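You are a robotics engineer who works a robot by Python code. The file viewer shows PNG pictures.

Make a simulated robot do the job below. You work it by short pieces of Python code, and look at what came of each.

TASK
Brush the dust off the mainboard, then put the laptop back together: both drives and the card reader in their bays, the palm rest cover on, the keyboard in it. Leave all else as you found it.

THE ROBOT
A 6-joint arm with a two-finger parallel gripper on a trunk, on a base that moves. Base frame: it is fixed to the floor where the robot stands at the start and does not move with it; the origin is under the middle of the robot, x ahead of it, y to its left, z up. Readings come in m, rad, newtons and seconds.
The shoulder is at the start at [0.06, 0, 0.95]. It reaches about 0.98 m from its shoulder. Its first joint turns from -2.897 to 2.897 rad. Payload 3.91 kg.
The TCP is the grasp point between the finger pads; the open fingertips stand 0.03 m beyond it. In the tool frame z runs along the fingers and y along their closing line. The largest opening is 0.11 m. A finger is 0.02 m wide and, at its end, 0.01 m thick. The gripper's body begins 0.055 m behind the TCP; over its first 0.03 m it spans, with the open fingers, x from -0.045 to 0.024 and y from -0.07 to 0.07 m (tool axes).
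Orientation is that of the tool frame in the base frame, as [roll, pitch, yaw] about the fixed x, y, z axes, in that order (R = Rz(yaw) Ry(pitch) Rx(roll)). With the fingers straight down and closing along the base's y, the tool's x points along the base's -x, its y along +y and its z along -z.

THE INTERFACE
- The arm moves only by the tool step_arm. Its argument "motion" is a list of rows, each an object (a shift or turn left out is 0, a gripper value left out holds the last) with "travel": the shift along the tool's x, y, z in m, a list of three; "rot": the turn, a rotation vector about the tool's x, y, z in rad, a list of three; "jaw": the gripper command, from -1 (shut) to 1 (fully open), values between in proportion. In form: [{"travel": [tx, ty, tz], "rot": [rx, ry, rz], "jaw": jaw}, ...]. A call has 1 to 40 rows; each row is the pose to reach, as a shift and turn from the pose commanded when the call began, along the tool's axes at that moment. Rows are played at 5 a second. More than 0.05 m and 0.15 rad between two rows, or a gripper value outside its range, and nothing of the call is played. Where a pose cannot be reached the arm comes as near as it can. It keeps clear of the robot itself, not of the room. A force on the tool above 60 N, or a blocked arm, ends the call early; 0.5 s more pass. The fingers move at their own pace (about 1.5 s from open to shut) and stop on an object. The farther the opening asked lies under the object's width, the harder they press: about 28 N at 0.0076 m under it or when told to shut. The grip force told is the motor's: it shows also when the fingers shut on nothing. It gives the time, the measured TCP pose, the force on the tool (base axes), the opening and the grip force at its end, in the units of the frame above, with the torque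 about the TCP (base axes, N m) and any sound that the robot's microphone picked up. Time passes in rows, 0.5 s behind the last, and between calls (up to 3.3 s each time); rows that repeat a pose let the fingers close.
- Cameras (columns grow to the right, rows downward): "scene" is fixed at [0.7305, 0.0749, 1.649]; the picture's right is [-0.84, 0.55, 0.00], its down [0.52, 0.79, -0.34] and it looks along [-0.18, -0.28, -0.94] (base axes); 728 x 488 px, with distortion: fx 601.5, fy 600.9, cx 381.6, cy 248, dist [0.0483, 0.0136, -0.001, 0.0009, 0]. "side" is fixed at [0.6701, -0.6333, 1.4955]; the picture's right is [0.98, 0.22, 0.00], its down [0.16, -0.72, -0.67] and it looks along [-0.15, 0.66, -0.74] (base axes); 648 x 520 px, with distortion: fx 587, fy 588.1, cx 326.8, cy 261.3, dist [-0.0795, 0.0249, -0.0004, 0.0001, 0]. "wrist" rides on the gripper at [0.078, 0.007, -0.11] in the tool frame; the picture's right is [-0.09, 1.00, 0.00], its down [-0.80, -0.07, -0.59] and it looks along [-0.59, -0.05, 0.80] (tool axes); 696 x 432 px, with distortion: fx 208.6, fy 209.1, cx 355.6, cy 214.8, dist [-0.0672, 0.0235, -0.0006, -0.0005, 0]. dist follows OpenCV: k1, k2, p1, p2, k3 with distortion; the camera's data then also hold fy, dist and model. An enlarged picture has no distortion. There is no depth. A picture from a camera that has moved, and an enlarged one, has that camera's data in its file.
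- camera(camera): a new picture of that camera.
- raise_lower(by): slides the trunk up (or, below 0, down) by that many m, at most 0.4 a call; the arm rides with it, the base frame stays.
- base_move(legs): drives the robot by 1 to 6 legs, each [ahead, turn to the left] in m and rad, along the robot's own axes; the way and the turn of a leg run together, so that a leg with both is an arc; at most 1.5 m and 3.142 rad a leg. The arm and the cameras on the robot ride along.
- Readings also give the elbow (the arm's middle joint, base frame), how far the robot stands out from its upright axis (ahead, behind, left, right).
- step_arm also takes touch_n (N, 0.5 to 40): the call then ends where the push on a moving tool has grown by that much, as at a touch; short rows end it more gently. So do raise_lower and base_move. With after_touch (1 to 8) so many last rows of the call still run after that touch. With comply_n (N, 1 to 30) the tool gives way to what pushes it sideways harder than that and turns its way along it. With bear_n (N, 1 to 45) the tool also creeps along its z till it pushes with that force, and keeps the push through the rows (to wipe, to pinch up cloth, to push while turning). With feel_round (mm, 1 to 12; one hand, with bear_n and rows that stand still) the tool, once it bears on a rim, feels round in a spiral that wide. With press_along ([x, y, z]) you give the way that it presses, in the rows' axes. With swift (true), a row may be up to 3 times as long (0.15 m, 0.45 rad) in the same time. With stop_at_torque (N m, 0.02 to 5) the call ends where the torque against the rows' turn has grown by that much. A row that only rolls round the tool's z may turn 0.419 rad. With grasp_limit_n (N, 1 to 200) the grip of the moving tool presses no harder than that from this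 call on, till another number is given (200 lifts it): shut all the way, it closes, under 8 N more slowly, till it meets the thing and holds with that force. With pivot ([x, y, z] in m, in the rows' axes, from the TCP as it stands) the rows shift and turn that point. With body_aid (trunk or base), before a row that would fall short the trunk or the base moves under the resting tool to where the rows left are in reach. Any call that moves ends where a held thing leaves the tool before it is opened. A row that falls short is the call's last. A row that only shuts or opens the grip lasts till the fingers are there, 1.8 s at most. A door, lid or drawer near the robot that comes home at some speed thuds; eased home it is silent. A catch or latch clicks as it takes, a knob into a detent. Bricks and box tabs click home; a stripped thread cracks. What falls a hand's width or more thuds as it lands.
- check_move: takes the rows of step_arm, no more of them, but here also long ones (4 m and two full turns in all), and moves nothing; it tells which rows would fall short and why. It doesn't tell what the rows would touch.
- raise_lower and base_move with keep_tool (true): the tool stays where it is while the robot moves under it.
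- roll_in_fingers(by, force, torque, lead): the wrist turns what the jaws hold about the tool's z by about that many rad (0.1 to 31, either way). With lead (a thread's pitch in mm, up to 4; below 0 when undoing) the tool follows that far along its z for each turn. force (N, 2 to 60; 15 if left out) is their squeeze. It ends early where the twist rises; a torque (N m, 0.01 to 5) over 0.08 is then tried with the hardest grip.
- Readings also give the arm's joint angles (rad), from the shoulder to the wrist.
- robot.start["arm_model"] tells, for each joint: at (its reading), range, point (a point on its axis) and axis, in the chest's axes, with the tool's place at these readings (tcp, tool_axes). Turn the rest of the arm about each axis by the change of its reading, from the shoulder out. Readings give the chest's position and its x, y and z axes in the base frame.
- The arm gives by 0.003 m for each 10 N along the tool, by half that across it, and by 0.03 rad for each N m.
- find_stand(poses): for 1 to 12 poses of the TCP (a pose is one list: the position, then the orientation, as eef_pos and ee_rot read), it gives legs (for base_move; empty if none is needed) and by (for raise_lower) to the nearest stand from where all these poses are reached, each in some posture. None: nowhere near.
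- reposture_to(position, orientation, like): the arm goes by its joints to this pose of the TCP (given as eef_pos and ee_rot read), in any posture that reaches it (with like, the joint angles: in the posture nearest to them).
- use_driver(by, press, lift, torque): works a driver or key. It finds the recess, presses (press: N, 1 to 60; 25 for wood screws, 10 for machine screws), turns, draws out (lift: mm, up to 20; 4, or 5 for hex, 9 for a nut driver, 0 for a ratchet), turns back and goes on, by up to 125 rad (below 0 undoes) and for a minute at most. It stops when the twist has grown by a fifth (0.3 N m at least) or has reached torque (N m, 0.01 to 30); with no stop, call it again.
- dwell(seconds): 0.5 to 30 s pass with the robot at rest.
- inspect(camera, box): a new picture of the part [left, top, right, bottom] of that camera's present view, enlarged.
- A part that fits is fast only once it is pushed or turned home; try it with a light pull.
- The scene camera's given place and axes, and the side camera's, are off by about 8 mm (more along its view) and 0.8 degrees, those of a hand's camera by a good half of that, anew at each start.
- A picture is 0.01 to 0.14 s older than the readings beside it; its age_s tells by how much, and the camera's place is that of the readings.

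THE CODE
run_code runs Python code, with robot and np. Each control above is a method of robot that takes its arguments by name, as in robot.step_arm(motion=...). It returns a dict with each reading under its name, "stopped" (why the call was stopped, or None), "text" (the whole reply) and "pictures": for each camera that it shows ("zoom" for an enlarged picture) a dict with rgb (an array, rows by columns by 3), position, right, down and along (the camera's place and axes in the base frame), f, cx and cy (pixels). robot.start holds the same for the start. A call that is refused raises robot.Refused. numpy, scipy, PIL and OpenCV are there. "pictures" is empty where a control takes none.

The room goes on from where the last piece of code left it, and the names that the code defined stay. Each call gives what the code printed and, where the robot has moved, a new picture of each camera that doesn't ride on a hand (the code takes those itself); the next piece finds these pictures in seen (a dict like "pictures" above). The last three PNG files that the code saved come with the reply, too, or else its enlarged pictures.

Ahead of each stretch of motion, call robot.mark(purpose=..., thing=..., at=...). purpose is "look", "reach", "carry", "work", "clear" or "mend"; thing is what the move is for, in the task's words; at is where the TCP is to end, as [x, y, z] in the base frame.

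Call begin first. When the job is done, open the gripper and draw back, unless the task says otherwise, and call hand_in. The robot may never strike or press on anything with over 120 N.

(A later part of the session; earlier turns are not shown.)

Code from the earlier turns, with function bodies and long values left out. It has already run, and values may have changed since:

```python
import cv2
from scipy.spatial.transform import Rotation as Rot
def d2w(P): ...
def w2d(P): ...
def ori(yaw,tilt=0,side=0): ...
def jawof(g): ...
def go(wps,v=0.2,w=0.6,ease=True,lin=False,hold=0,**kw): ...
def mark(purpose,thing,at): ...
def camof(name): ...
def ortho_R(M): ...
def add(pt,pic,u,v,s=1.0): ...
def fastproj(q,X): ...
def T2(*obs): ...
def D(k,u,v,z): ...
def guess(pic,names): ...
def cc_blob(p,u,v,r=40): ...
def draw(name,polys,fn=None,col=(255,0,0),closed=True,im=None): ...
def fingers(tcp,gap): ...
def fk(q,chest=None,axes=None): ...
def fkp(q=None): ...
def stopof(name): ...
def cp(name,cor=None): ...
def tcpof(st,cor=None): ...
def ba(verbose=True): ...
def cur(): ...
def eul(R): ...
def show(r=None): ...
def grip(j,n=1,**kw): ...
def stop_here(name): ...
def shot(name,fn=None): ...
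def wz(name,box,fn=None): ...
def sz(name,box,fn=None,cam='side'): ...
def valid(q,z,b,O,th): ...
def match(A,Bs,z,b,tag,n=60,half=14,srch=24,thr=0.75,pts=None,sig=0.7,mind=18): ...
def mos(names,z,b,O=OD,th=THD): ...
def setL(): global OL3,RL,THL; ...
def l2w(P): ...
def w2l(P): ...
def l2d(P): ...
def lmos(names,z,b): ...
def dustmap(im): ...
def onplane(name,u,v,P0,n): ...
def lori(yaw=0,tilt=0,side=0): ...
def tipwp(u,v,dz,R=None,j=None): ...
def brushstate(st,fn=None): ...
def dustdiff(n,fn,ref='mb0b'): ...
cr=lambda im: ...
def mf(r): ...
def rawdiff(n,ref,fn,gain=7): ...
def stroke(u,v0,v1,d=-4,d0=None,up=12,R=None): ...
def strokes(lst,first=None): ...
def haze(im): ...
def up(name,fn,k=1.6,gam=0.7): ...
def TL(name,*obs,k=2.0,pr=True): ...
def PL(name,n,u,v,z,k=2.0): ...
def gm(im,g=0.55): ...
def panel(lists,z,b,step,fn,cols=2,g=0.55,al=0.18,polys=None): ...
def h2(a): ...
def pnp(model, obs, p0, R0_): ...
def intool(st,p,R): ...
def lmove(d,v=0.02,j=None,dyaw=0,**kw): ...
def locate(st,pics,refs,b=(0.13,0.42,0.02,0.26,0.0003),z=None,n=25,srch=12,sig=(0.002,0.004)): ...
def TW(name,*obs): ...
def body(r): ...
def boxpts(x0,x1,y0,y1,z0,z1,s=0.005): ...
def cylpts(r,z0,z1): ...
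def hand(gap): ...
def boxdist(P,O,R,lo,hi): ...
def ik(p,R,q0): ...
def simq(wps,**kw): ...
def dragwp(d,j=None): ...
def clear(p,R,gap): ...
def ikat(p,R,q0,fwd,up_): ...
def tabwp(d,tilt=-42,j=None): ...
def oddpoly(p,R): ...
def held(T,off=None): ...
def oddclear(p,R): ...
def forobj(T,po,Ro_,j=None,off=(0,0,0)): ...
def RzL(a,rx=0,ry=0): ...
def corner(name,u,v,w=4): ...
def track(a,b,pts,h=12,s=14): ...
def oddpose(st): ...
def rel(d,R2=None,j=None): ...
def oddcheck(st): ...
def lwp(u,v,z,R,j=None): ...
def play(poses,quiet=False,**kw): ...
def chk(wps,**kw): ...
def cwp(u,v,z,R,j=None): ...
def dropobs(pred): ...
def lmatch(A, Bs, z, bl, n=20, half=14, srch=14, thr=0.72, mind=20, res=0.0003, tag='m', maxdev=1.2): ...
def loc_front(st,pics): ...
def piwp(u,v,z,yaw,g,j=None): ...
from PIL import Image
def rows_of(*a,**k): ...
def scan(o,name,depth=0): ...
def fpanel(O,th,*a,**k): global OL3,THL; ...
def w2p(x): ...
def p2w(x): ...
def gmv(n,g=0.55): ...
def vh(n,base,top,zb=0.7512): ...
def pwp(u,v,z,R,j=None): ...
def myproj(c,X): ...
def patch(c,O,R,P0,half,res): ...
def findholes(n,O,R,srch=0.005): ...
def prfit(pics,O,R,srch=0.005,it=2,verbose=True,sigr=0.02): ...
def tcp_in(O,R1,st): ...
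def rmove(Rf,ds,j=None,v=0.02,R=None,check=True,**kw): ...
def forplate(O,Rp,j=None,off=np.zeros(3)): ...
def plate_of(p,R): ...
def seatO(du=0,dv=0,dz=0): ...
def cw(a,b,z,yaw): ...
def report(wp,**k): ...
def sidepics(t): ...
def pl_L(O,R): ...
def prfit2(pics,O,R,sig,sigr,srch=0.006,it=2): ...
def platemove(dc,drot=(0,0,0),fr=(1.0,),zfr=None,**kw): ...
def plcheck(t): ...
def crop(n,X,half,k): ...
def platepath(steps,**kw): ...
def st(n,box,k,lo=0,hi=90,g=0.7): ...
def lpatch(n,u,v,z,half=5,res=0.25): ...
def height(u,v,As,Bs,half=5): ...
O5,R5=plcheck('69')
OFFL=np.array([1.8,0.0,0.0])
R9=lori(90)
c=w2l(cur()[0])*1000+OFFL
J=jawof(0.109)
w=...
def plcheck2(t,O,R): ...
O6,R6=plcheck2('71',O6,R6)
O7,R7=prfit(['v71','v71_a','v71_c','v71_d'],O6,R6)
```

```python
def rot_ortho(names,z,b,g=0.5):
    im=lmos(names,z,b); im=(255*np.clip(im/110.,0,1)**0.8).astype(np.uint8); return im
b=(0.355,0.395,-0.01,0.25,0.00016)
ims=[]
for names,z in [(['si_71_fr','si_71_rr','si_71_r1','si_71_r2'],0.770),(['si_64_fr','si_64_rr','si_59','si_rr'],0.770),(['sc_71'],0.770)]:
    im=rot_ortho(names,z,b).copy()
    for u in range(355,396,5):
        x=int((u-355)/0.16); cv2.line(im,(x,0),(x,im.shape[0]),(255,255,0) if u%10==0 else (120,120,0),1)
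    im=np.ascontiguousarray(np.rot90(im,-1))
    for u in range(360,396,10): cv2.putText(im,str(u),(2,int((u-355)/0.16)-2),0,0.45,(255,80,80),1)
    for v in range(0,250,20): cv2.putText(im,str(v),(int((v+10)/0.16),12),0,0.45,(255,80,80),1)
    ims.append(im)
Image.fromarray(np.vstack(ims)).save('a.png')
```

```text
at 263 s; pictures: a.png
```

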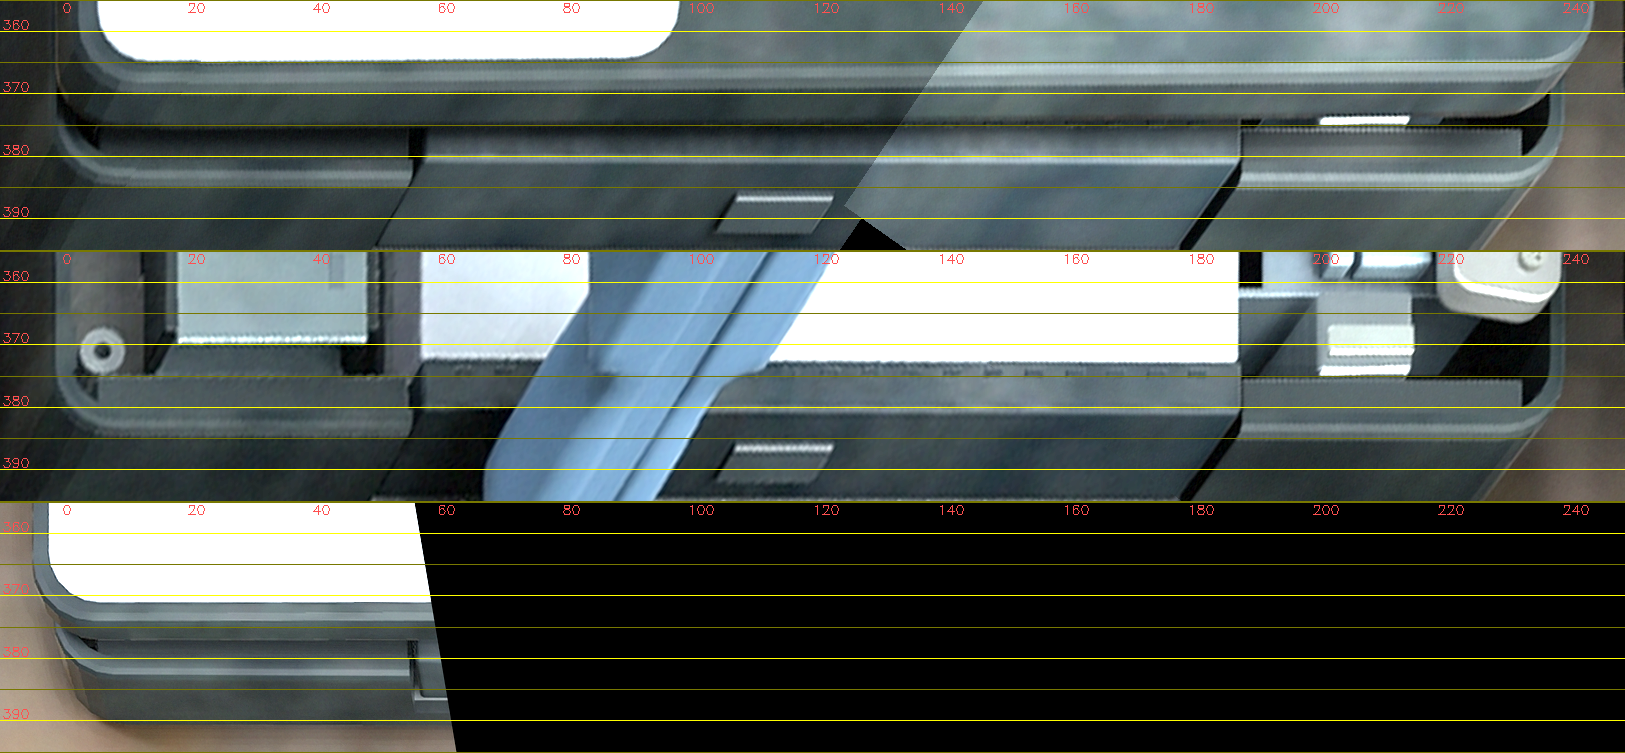

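```python
r=lmove([0,0,-4.5],v=0.008,hold=1)
O6,R6=plcheck2('72',O6,R6)
```

```text
t 264.9 cmd [0.3266 0.1804 0.7915] [97.9  0.   0. ] | fk [0.3275 0.181  0.8038] [98.2 -0.1  0.5] | read [0.3267 0.1814 0.8048] 
   F [ 1.9 -4.6 33.5] T [-0.09 -0.04  0.  ] gap 0.0002 grip 22.3 q [-0.232, 1.002, 0.0, 1.548, 0.01, 0.602, -0.822] stop: None []
26 obs rms px 0.2 shift [-0.07  0.05 -0.05] [-0. -0.  0.]
side (array([192.42, 116.1 , 773.09]), array([ 0.62, -0.07, -0.2 ]))
at 265 s; pictures: scene, side, a.png, c.png, b.png
```

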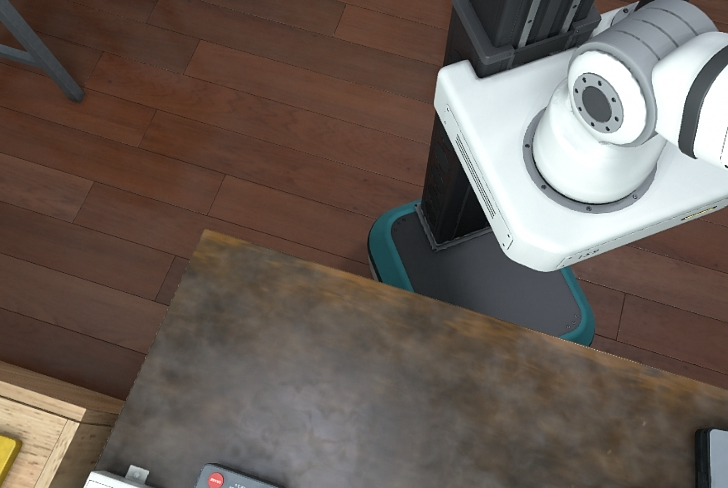

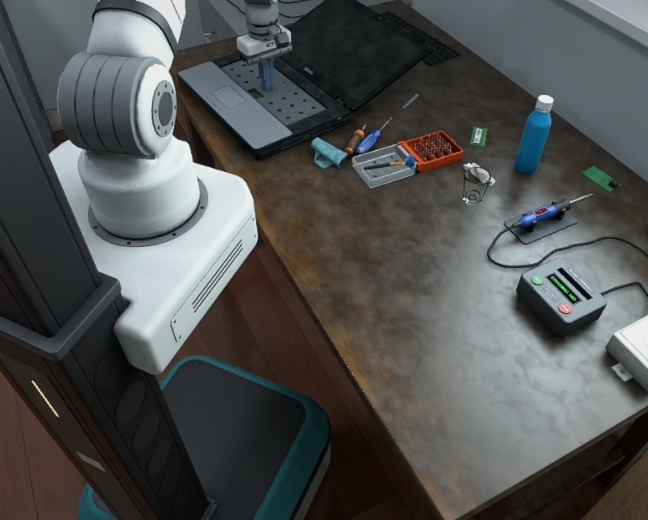

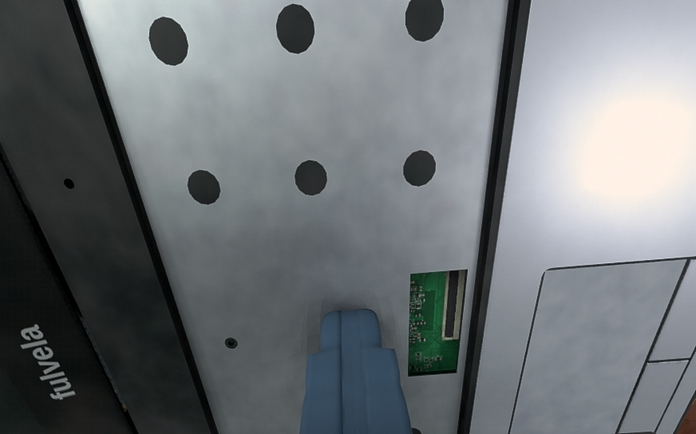

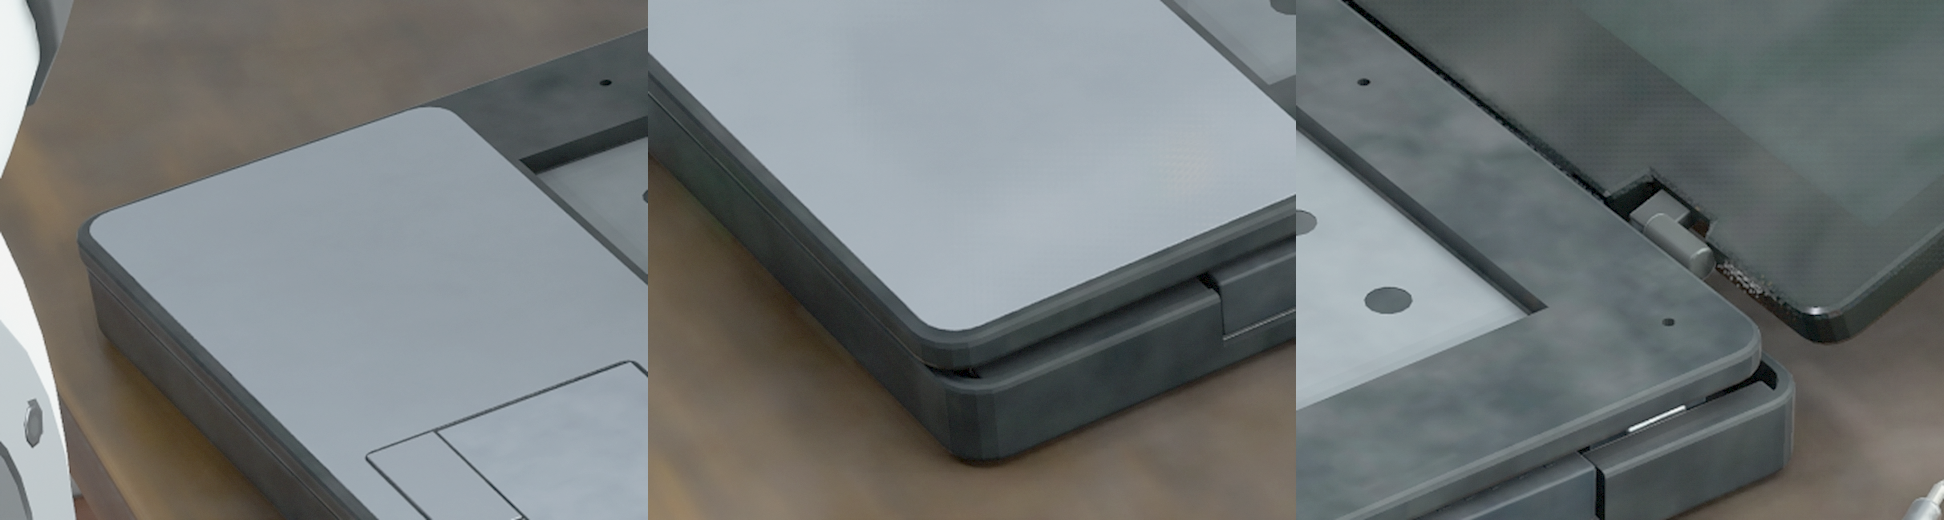

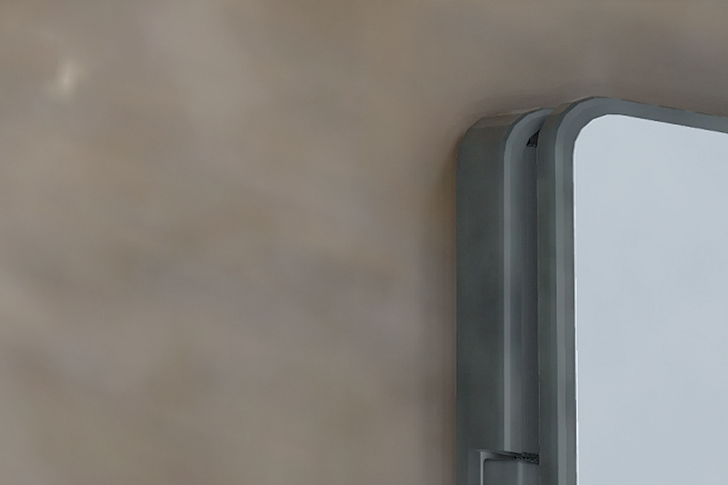

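```python
J=jawof(0.106); R9=lori(89.6)
c=w2l(cur()[0])*1000+OFFL
w=[lwp(c[0],c[1],812,R9,-1),lwp(198,128,826,R9,-0.6),lwp(220,70,830,R9,0.6),lwp(228,46.5,824,R9,J),lwp(228,45.7,815,R9,J)]
mark('reach','palm rest cover',lwp(228,45.7,806,R9)[0])
if chk(w):
    r=go(w,v=0.07,hold=1)
    shot('v73'); wz('v73_a',[200,40,520,230],'a.png'); wz('v73_c',[90,10,330,160]); wz('v73_d',[170,120,350,245])
    O7,R7=prfit(['v73','v73_a','v73_c','v73_d'],O6,R6); print('wrist',pl_L(O7,R7),tcp_in(O7,R7,'v73'))
    sp=sidepics('73'); O6,R6=prfit2(sp,O6,R6,(0.003,0.003,0.001),(0.005,0.005,0.005)); print('side',pl_L(O6,R6))
```

```text
every row is in reach
t 267.8 cmd [0.3748 0.0919 0.815 ] [97.5  0.   0. ] | fk [0.3753 0.0917 0.8137] [97.8 -0.2  0.5] | read [0.374  0.0916 0.814 ] 
   F [-0.5  0.7  0.3] T [-0.02 -0.02 -0.01] gap 0.1058 grip 0.0 q [-0.312, 0.848, 0.0, 1.901, 0.012, 0.401, -0.738] stop: None []
26 obs rms px 0.21
wrist (array([191.15, 115.91, 772.38]), array([ 0.65, -0.14, -0.22])) (array([228.39,  56.14,  42.02]), array([-1.18, -0.05,  0.14]))
25 obs rms px 0.18 shift [-0.29  0.19 -0.07] [-0.01  0.04 -0.01]
side (array([192.13, 116.29, 773.02]), array([ 0.6 , -0.03, -0.21]))
at 268 s; pictures: scene, side, a.png
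```

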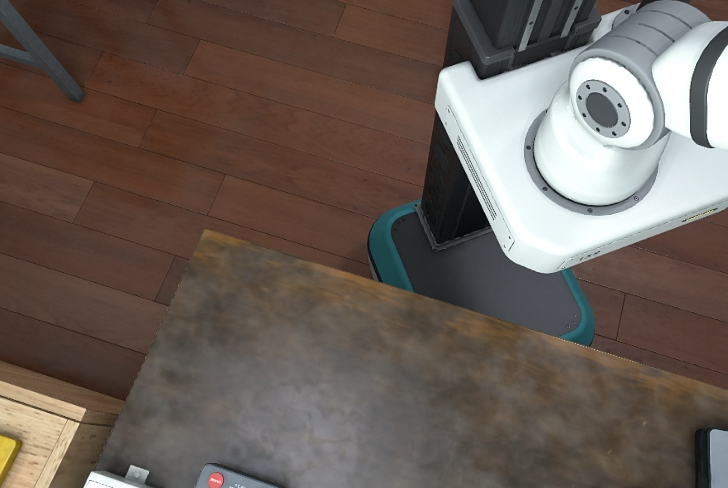

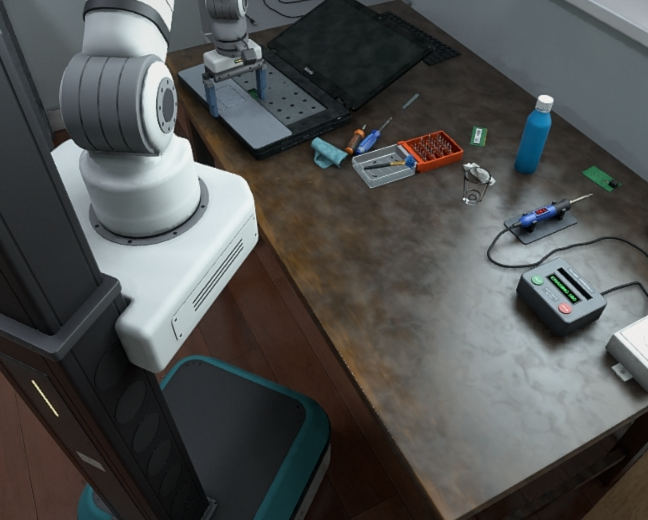

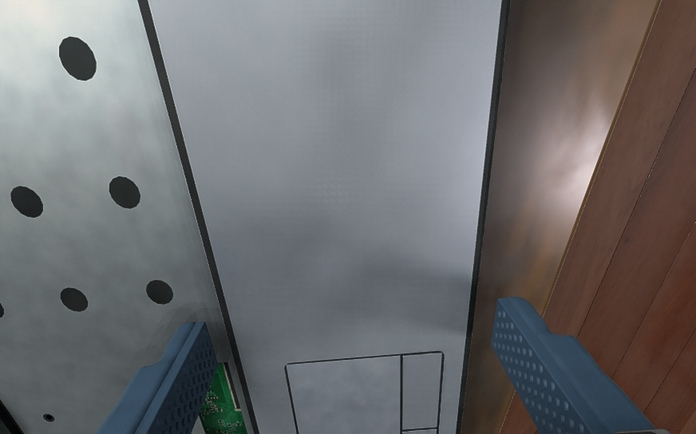

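```python
p,R=cur(); Rn=RL@Rot.from_euler('xz',[1.1,-0.1],degrees=True).as_matrix()@RL.T@R
r=rmove(RL,[(0,-0.4,-4),(0,-0.4,-11)],R=Rn,v=0.015,touch_n=3)
shot('v74'); wz('v74_a',[200,40,520,230]); wz('v74_c',[90,10,330,160]); wz('v74_d',[170,120,350,245])
O7,R7=prfit(['v74','v74_a','v74_c','v74_d'],O7,R7); t=tcp_in(O7,R7,'v74'); print(t)
if t[0][2]<34.6 and abs(t[0][1]-55.75)<2.5:
    r=grip(-1)
    shot('v75'); wz('v75_a',[200,40,520,230],'a.png'); wz('v75_c',[90,10,330,160]); wz('v75_d',[170,120,350,245])
    O7,R7=prfit(['v75','v75_a','v75_c','v75_d'],O7,R7); print(tcp_in(O7,R7,'v75'))
    sp=sidepics('75'); O6,R6=prfit2(sp,O6,R6,(0.003,0.003,0.0003),(0.005,0.005,0.005)); print('side',pl_L(O6,R6))
```

```text
every row is in reach
t 269.7 cmd [0.3748 0.0918 0.804 ] [97.8 -0.2 -0.7] | fk [0.3748 0.0918 0.804 ] [97.8 -0.2 -0.7] | read [0.3762 0.0923 0.8048] 
   F [-0.3 -0.3  1.4] T [ 0.09  0.04 -0.01] gap 0.1057 grip 0.1 q [-0.319, 0.867, 0.0, 1.902, -0.031, 0.368, -0.691] stop: stopped in row 7: the force on the tool changed by as much as was asked; the commanded pose now lies on the row's line, as far along as the tool got ["stopped in row 7: the force on the tool changed by as much as was asked; the commanded pose now lies on the row's line, as far along as the tool got"]
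25 obs rms px 0.22
(array([228.62,  56.49,  32.64]), array([-0.  , -0.1 ,  0.09]))
t 270.7 cmd [0.3748 0.0918 0.804 ] [97.8 -0.2 -0.7] | fk [0.3746 0.0917 0.8047] [97.6 -0.2 -0.7] | read [0.3757 0.0908 0.8061] 
   F [ 0.8 -2.9  2.5] T [ 0.25 -0.05 -0.05] gap 0.0964 grip 28.6 q [-0.319, 0.866, 0.0, 1.902, -0.03, 0.368, -0.689] stop: None ['mean force: [-1.26, -1.35, 0.59]']
25 obs rms px 0.22
(array([228.61,  55.35,  32.68]), array([-0.04, -0.12, -0.01]))
26 obs rms px 0.17 shift [-0.09  0.05 -0.03] [ 0.01 -0.01  0.  ]
side (array([192.04, 116.33, 772.99]), array([ 0.61, -0.04, -0.2 ]))
at 271 s; pictures: scene, side, a.png
```

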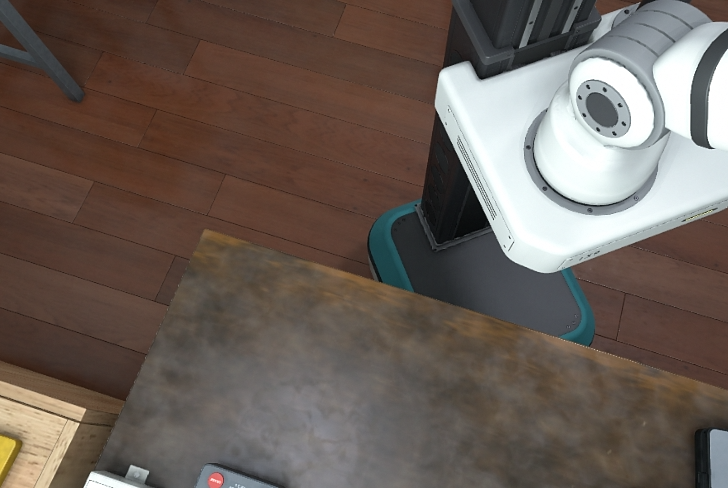

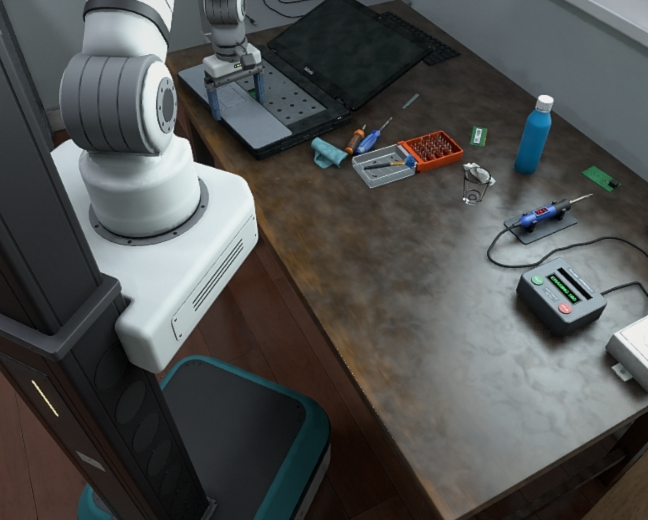

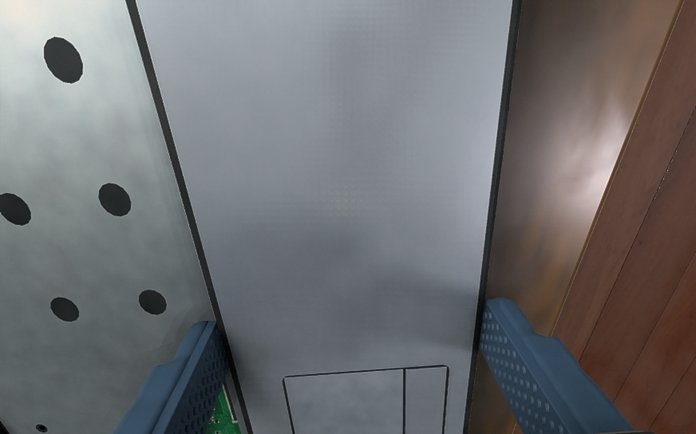

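```python
p,R=tcpof('v75'); TPp=R7.T@(p-O7); TPR=R7.T@R
mark('work','palm rest cover',l2d(np.array([0.228,0.043,0.805])))
def tap(t,d,rot=(0,0,0),F=20):
    global O6,R6
    r=platepath([((d[0]*0.3,d[1]*0.3,0.8),(0,0,rot[2]*0.3)),((d[0],d[1],0.8),rot)],v=0.008,touch_n=10,lin=True)
    if r['stopped']: print('slide stopped')
    else: r=platepath([((0,0,-13),(0,0,0))],v=0.012,touch_n=F,lin=True)
    sp=sidepics(t); O6,R6=prfit2(sp,O6+RL@np.array([d[0],d[1],0])/1000,R6,(0.003,0.003,0.0004),(0.005,0.005,0.005)); print('side',pl_L(O6,R6))
    Image.fromarray(np.hstack([gmv('si_%s_fl'%t),gmv('si_%s_fr'%t),gmv('si_%s_rr'%t)])).save('c.png')
    return r
r=tap('76',(0.2,-3.6),(0,0,0.2))
```

```text
every row is in reach
t 272.8 cmd [0.3757 0.0884 0.8048] [98.  -0.2 -0.7] | fk [0.3761 0.0896 0.8062] [97.8 -0.4 -0.5] | read [0.3769 0.0899 0.8071] 
   F [ 0.4  0.7 -0.3] T [-0.12 -0.11  0.01] gap 0.0964 grip 27.9 q [-0.321, 0.86, 0.0, 1.909, -0.028, 0.372, -0.691] stop: None []
every row is in reach
t 274.8 cmd [0.3756 0.0886 0.804 ] [97.8 -0.2 -0.7] | fk [0.3756 0.0886 0.804 ] [97.8 -0.2 -0.7] | read [0.3766 0.0886 0.8044] 
   F [-0.6  0.5  3.8] T [ 0.13  0.11 -0.05] gap 0.0959 grip 28.1 q [-0.323, 0.864, 0.0, 1.911, -0.03, 0.361, -0.688] stop: stopped in row 7: the force on the tool changed by as much as was asked; the commanded pose now lies on the row's line, as far along as the tool got ["stopped in row 7: the force on the tool changed by as much as was asked; the commanded pose now lies on the row's line, as far along as the tool got"]
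26 obs rms px 0.18 shift [0.71 1.45 0.  ] [ 0.01 -0.01 -0.01]
side (array([192.95, 114.18, 773.  ]), array([ 0.62, -0.04, -0.21]))
at 275 s; pictures: scene, side, c.png
```

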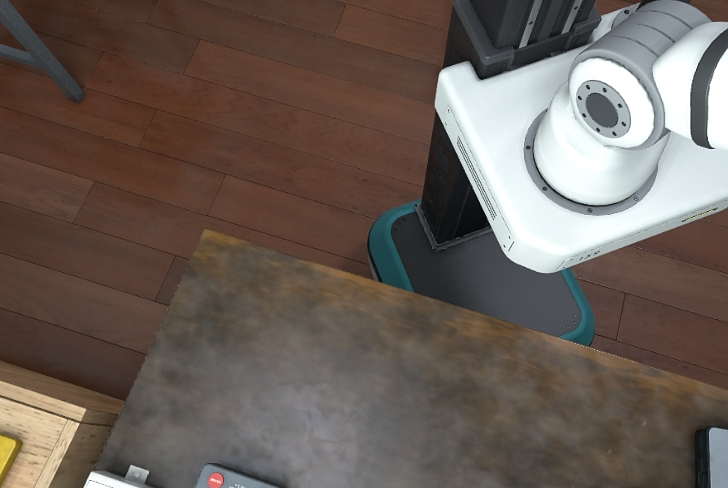

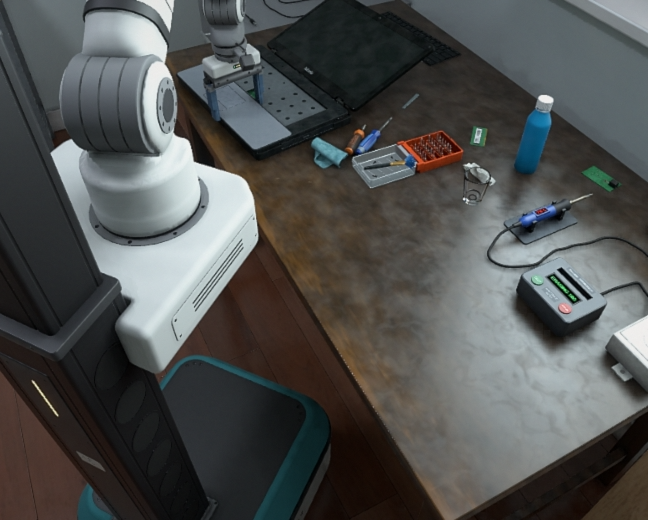

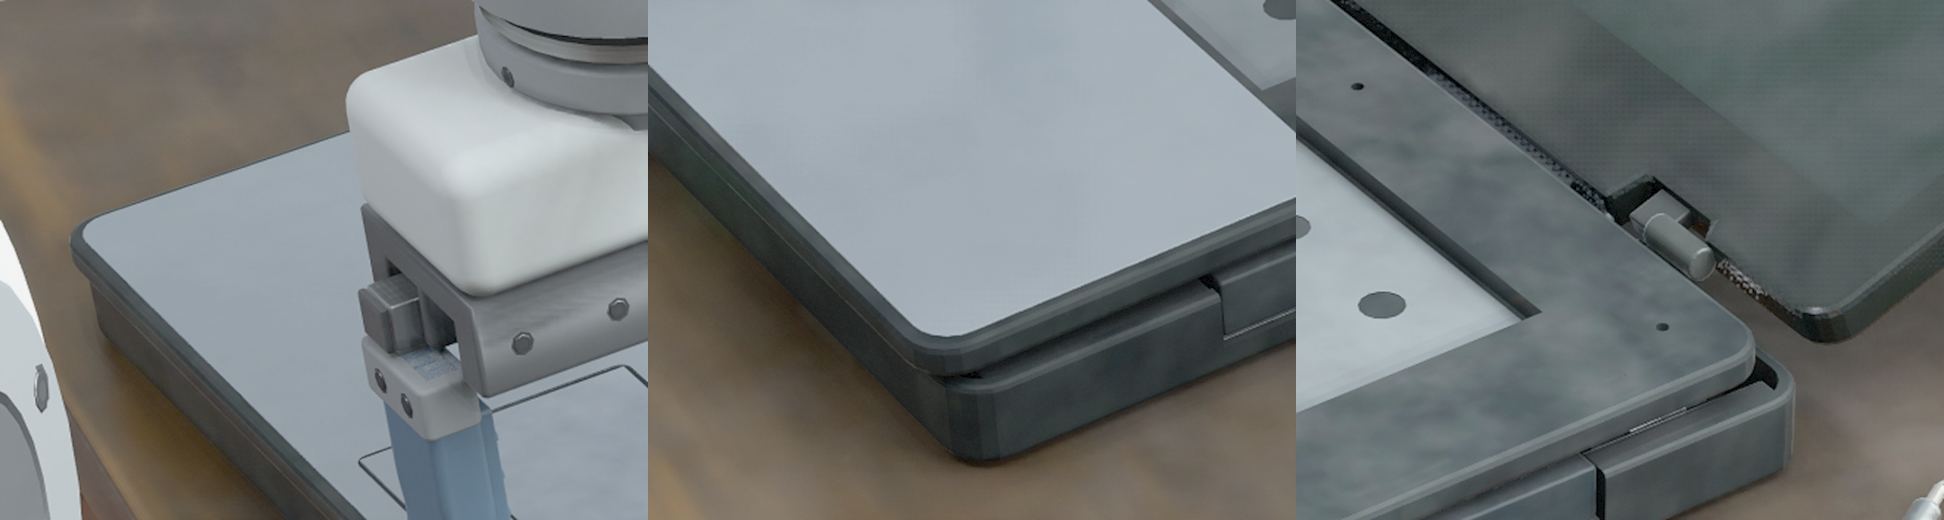

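```python
r=tap('77',(4.0,0.3),(0,0,0.2))
```

```text
every row is in reach
t 276.2 cmd [0.3798 0.0896 0.8048] [98.  -0.2 -0.7] | fk [0.3804 0.0882 0.804 ] [98.3 -0.1 -0.6] | read [0.3814 0.0892 0.805 ] 
   F [-1.1  0.6 -0.3] T [-0.13 -0.08 -0.01] gap 0.096 grip 28.0 q [-0.318, 0.859, 0.0, 1.925, -0.026, 0.353, -0.705] stop: None []
every row is in reach
t 278.1 cmd [0.3798 0.0887 0.8041] [98.3 -0.1 -0.6] | fk [0.3798 0.0887 0.8041] [98.3 -0.1 -0.6] | read [0.3803 0.0891 0.8042] 
   F [1.4 1.4 3.6] T [0.11 0.12 0.  ] gap 0.0961 grip 28.0 q [-0.318, 0.86, 0.0, 1.922, -0.028, 0.354, -0.703] stop: stopped in row 7: the force on the tool changed by as much as was asked; the commanded pose now lies on the row's line, as far along as the tool got ["stopped in row 7: the force on the tool changed by as much as was asked; the commanded pose now lies on the row's line, as far along as the tool got"]
26 obs rms px 0.18 shift [-1.22 -0.55 -0.04] [ 0.   -0.01  0.6 ]
side (array([195.73, 113.94, 772.95]), array([ 0.63, -0.06,  0.38]))
at 278 s; pictures: scene, side, c.png
```

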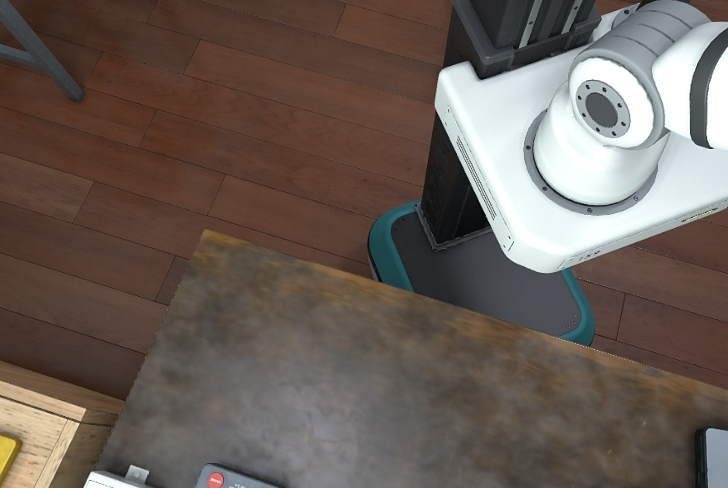

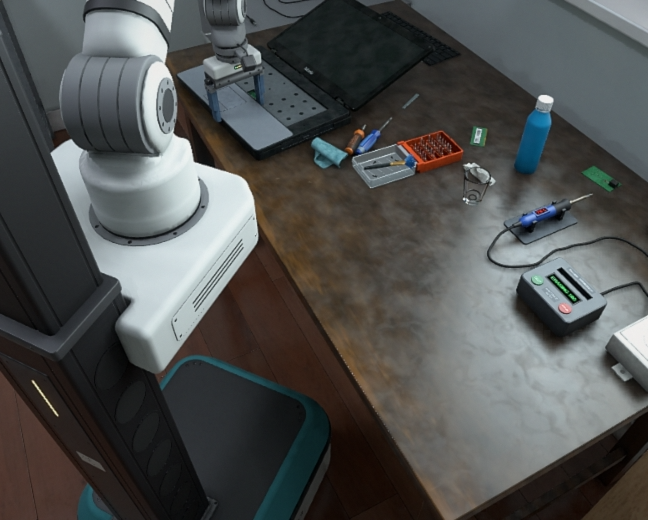

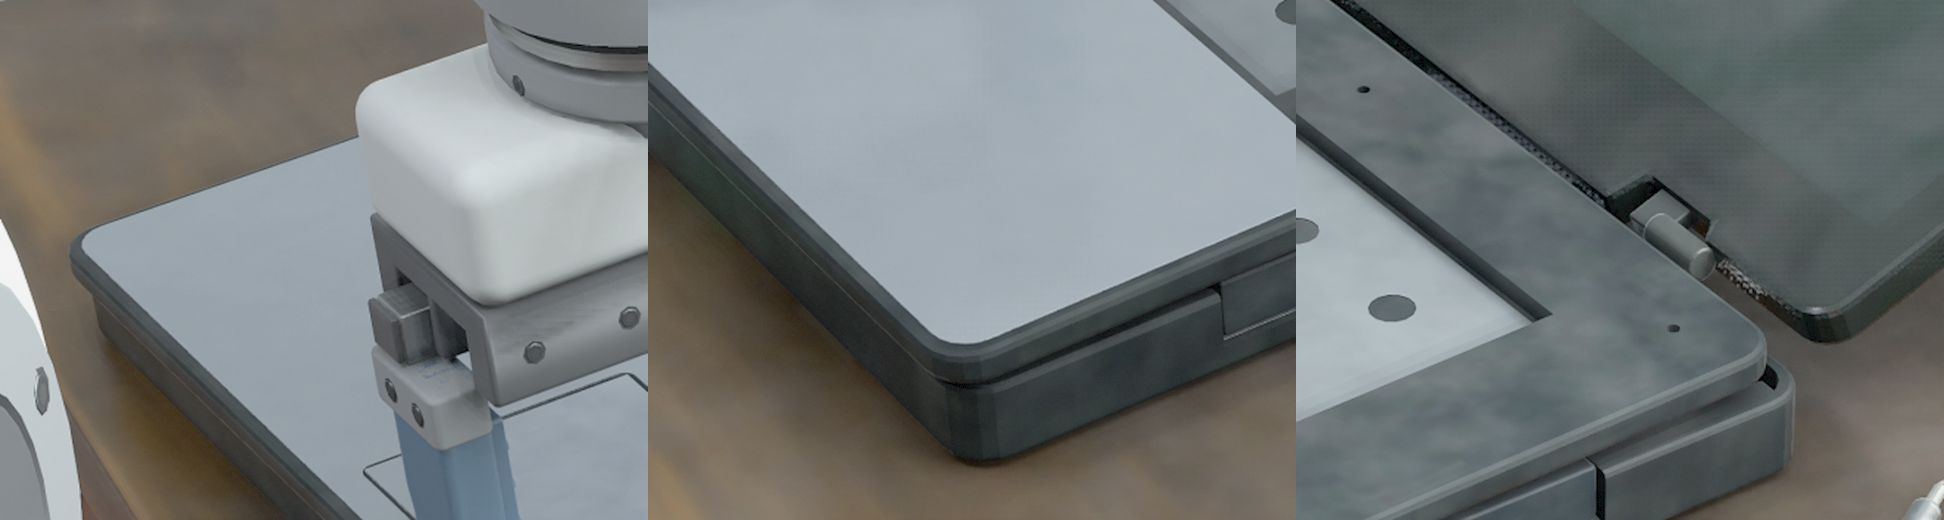

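```python
r=tap('78',(-7.0,0.6),(0,0,-0.5))
```

```text
every row is in reach
t 280.5 cmd [0.3722 0.088  0.8049] [97.8 -0.1 -0.6] | fk [0.3744 0.0895 0.8047] [97.7 -0.  -0.7] | read [0.3745 0.0885 0.8038] 
   F [ 0.3 -2.7  2.9] T [-0.04 -0.11 -0.03] gap 0.0964 grip 28.6 q [-0.325, 0.866, 0.0, 1.904, -0.026, 0.365, -0.688] stop: None []
every row is in reach
t 282.2 cmd [0.3727 0.0908 0.8046] [97.8 -0.  -0.7] | fk [0.3727 0.0908 0.8046] [97.8 -0.  -0.7] | read [0.3727 0.0895 0.804 ] 
   F [-1.1 -0.1  4.4] T [-0.14 -0.11 -0.01] gap 0.0963 grip 27.9 q [-0.325, 0.867, 0.0, 1.899, -0.026, 0.368, -0.689] stop: stopped in row 6: the force on the tool changed by as much as was asked; the commanded pose now lies on the row's line, as far along as the tool got ["stopped in row 6: the force on the tool changed by as much as was asked; the commanded pose now lies on the row's line, as far along as the tool got"]
25 obs rms px 0.17 shift [-0.15  1.35 -0.03] [ 0.01  0.   -0.54]
side (array([188.58, 115.89, 772.92]), array([ 0.64, -0.05, -0.16]))
at 282 s; pictures: scene, side, c.png
```

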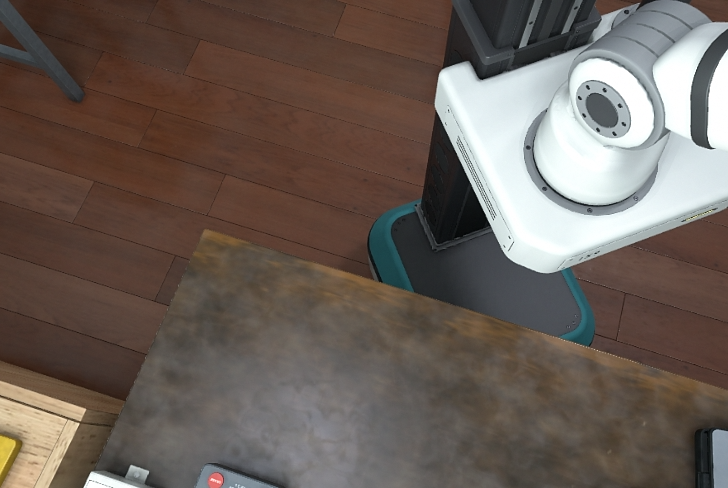

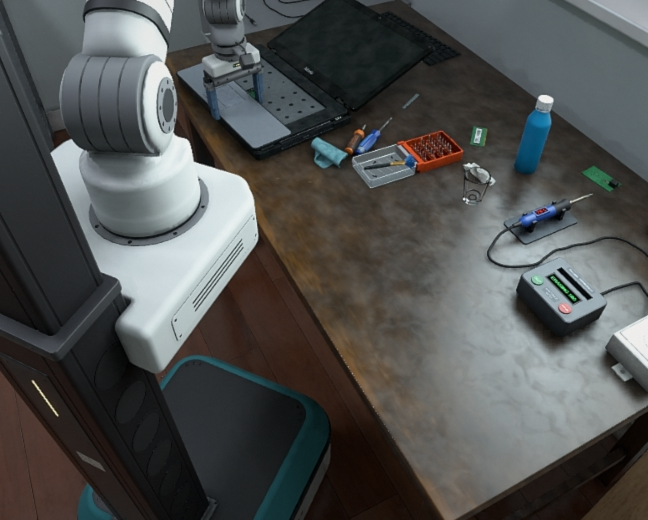

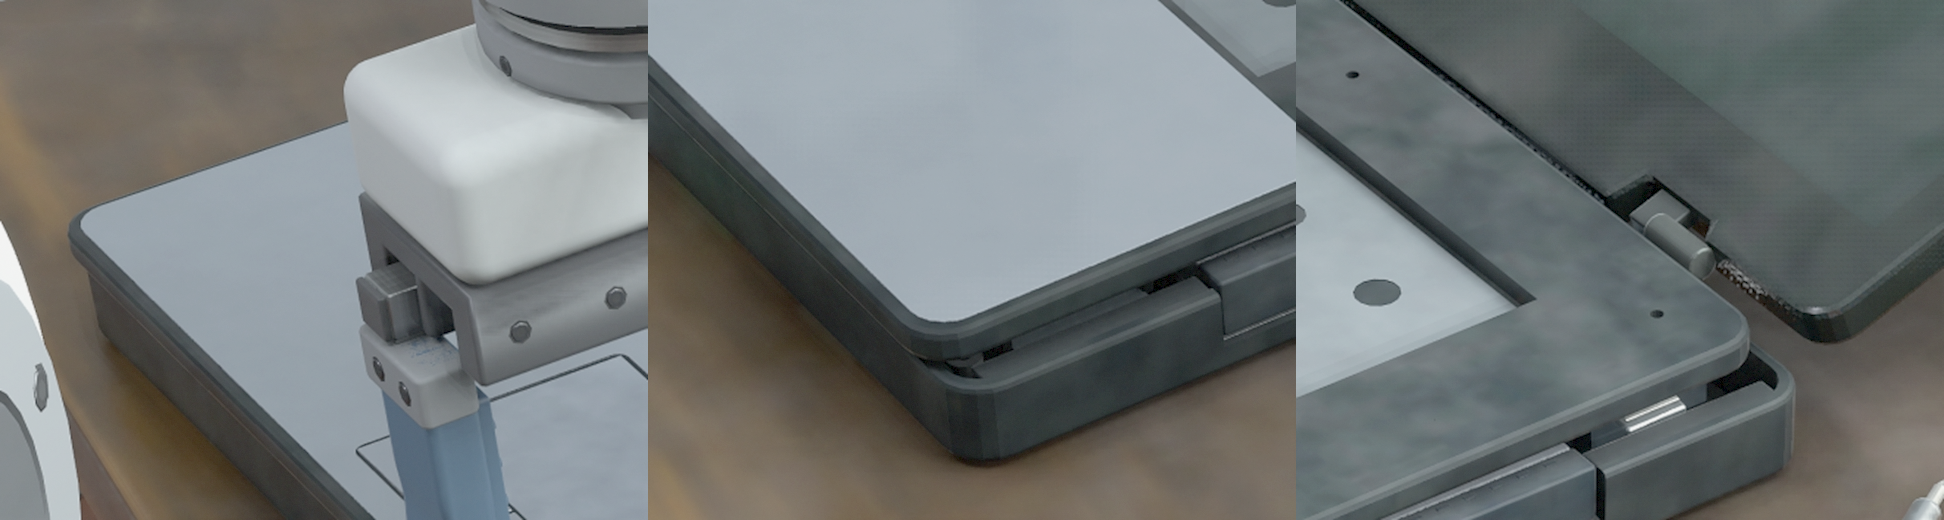

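```python
mark('carry','palm rest cover',l2d(np.array([0.228,0.046,0.805])))
r=platepath([((1.2,-0.2,1.2),(0,0,0)),((4.6,0.0,1.2),(0,0,0)),((4.6,0.3,-0.3),(0,0,0))],v=0.008,touch_n=10,lin=True)
sp=sidepics('79'); O6,R6=prfit2(sp,O6+RL@np.array([4,0,0])/1000,R6,(0.003,0.003,0.0004),(0.005,0.005,0.005)); print('side',pl_L(O6,R6))
Image.fromarray(np.hstack([gmv('si_79_fl'),gmv('si_79_fr'),gmv('si_79_rr')])).save('c.png')
Image.fromarray(gmv('sc_79',0.55)).save('b.png')
```

```text
every row is in reach
t 283.7 cmd [0.3772 0.0917 0.8043] [97.8 -0.  -0.7] | fk [0.3776 0.0909 0.805 ] [97.8  0.  -0.7] | read [0.3777 0.09   0.8046] 
   F [-1.3 -1.1  3.2] T [-0.09 -0.09  0.02] gap 0.0963 grip 28.1 q [-0.319, 0.862, 0.0, 1.913, -0.026, 0.358, -0.695] stop: None []
26 obs rms px 0.17 shift [ 1.02 -1.19 -0.07] [-0.02  0.02  0.05]
side (array([193.6 , 114.7 , 772.86]), array([ 0.62, -0.03, -0.11]))
at 284 s; pictures: scene, side, c.png, b.png
```

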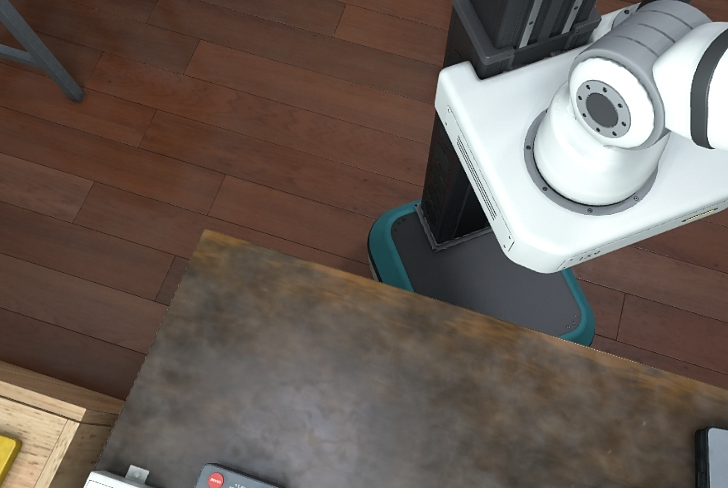

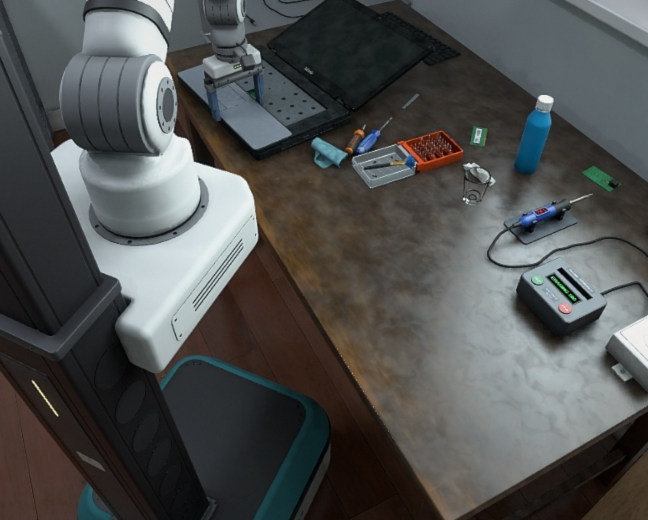

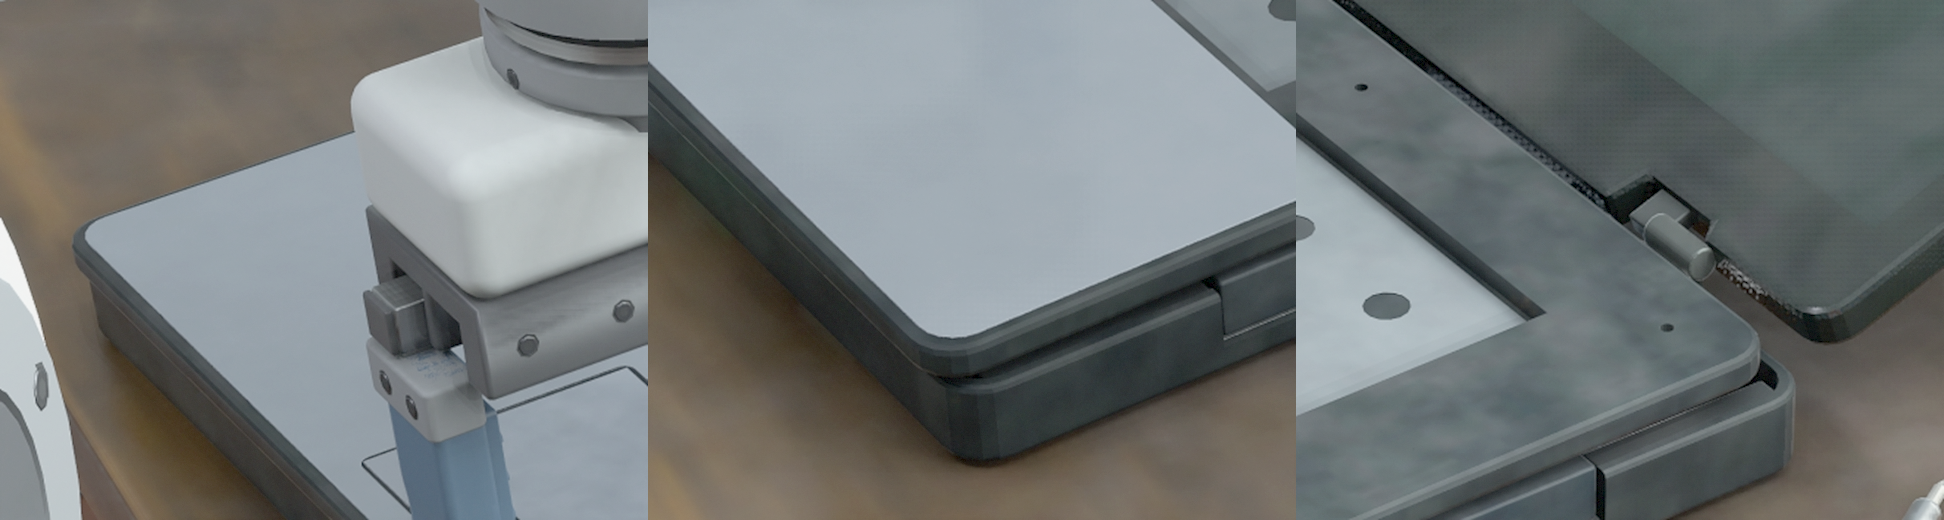

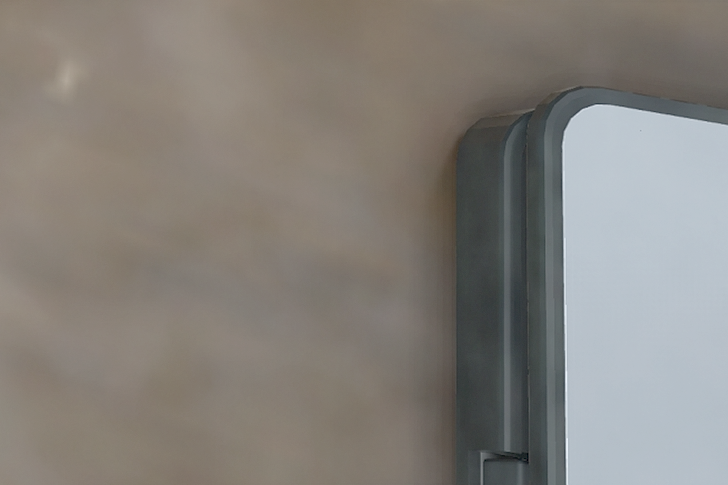

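```python
r=platepath([((-0.8,0.3,1.0),(0,0,0)),((-1.6,1.2,1.0),(0,0,0)),((-1.6,3.0,0.6),(0,0,0))],v=0.006,touch_n=5,lin=True)
sp=sidepics('80'); O6,R6=prfit2(sp,np.array([*(O6+RL@np.array([-1.5,1.4,0])/1000)[:2],O6[2]+0.0002]),R6,(0.003,0.003,0.0002),(0.005,0.005,0.005)); print('side',pl_L(O6,R6))
Image.fromarray(np.hstack([gmv('si_80_fl'),gmv('si_80_fr'),gmv('si_80_rr')])).save('c.png')
Image.fromarray(gmv('sc_80',0.55)).save('b.png')
```

```text
every row is in reach
t 285.3 cmd [0.3752 0.0944 0.8049] [97.8 -0.  -0.7] | fk [0.3764 0.0917 0.8042] [97.7 -0.1 -0.7] | read [0.3758 0.0905 0.8031] 
   F [ 0.2 -2.5  0.3] T [-0.05  0.   -0.16] gap 0.0963 grip 27.7 q [-0.319, 0.866, 0.0, 1.906, -0.026, 0.363, -0.693] stop: None []
26 obs rms px 0.17 shift [ 0.5  0.2 -0. ] [ 0.   -0.02 -0.09]
side (array([192.6 , 116.3 , 773.05]), array([ 0.62, -0.04, -0.2 ]))
at 285 s; pictures: scene, side, c.png, b.png
```

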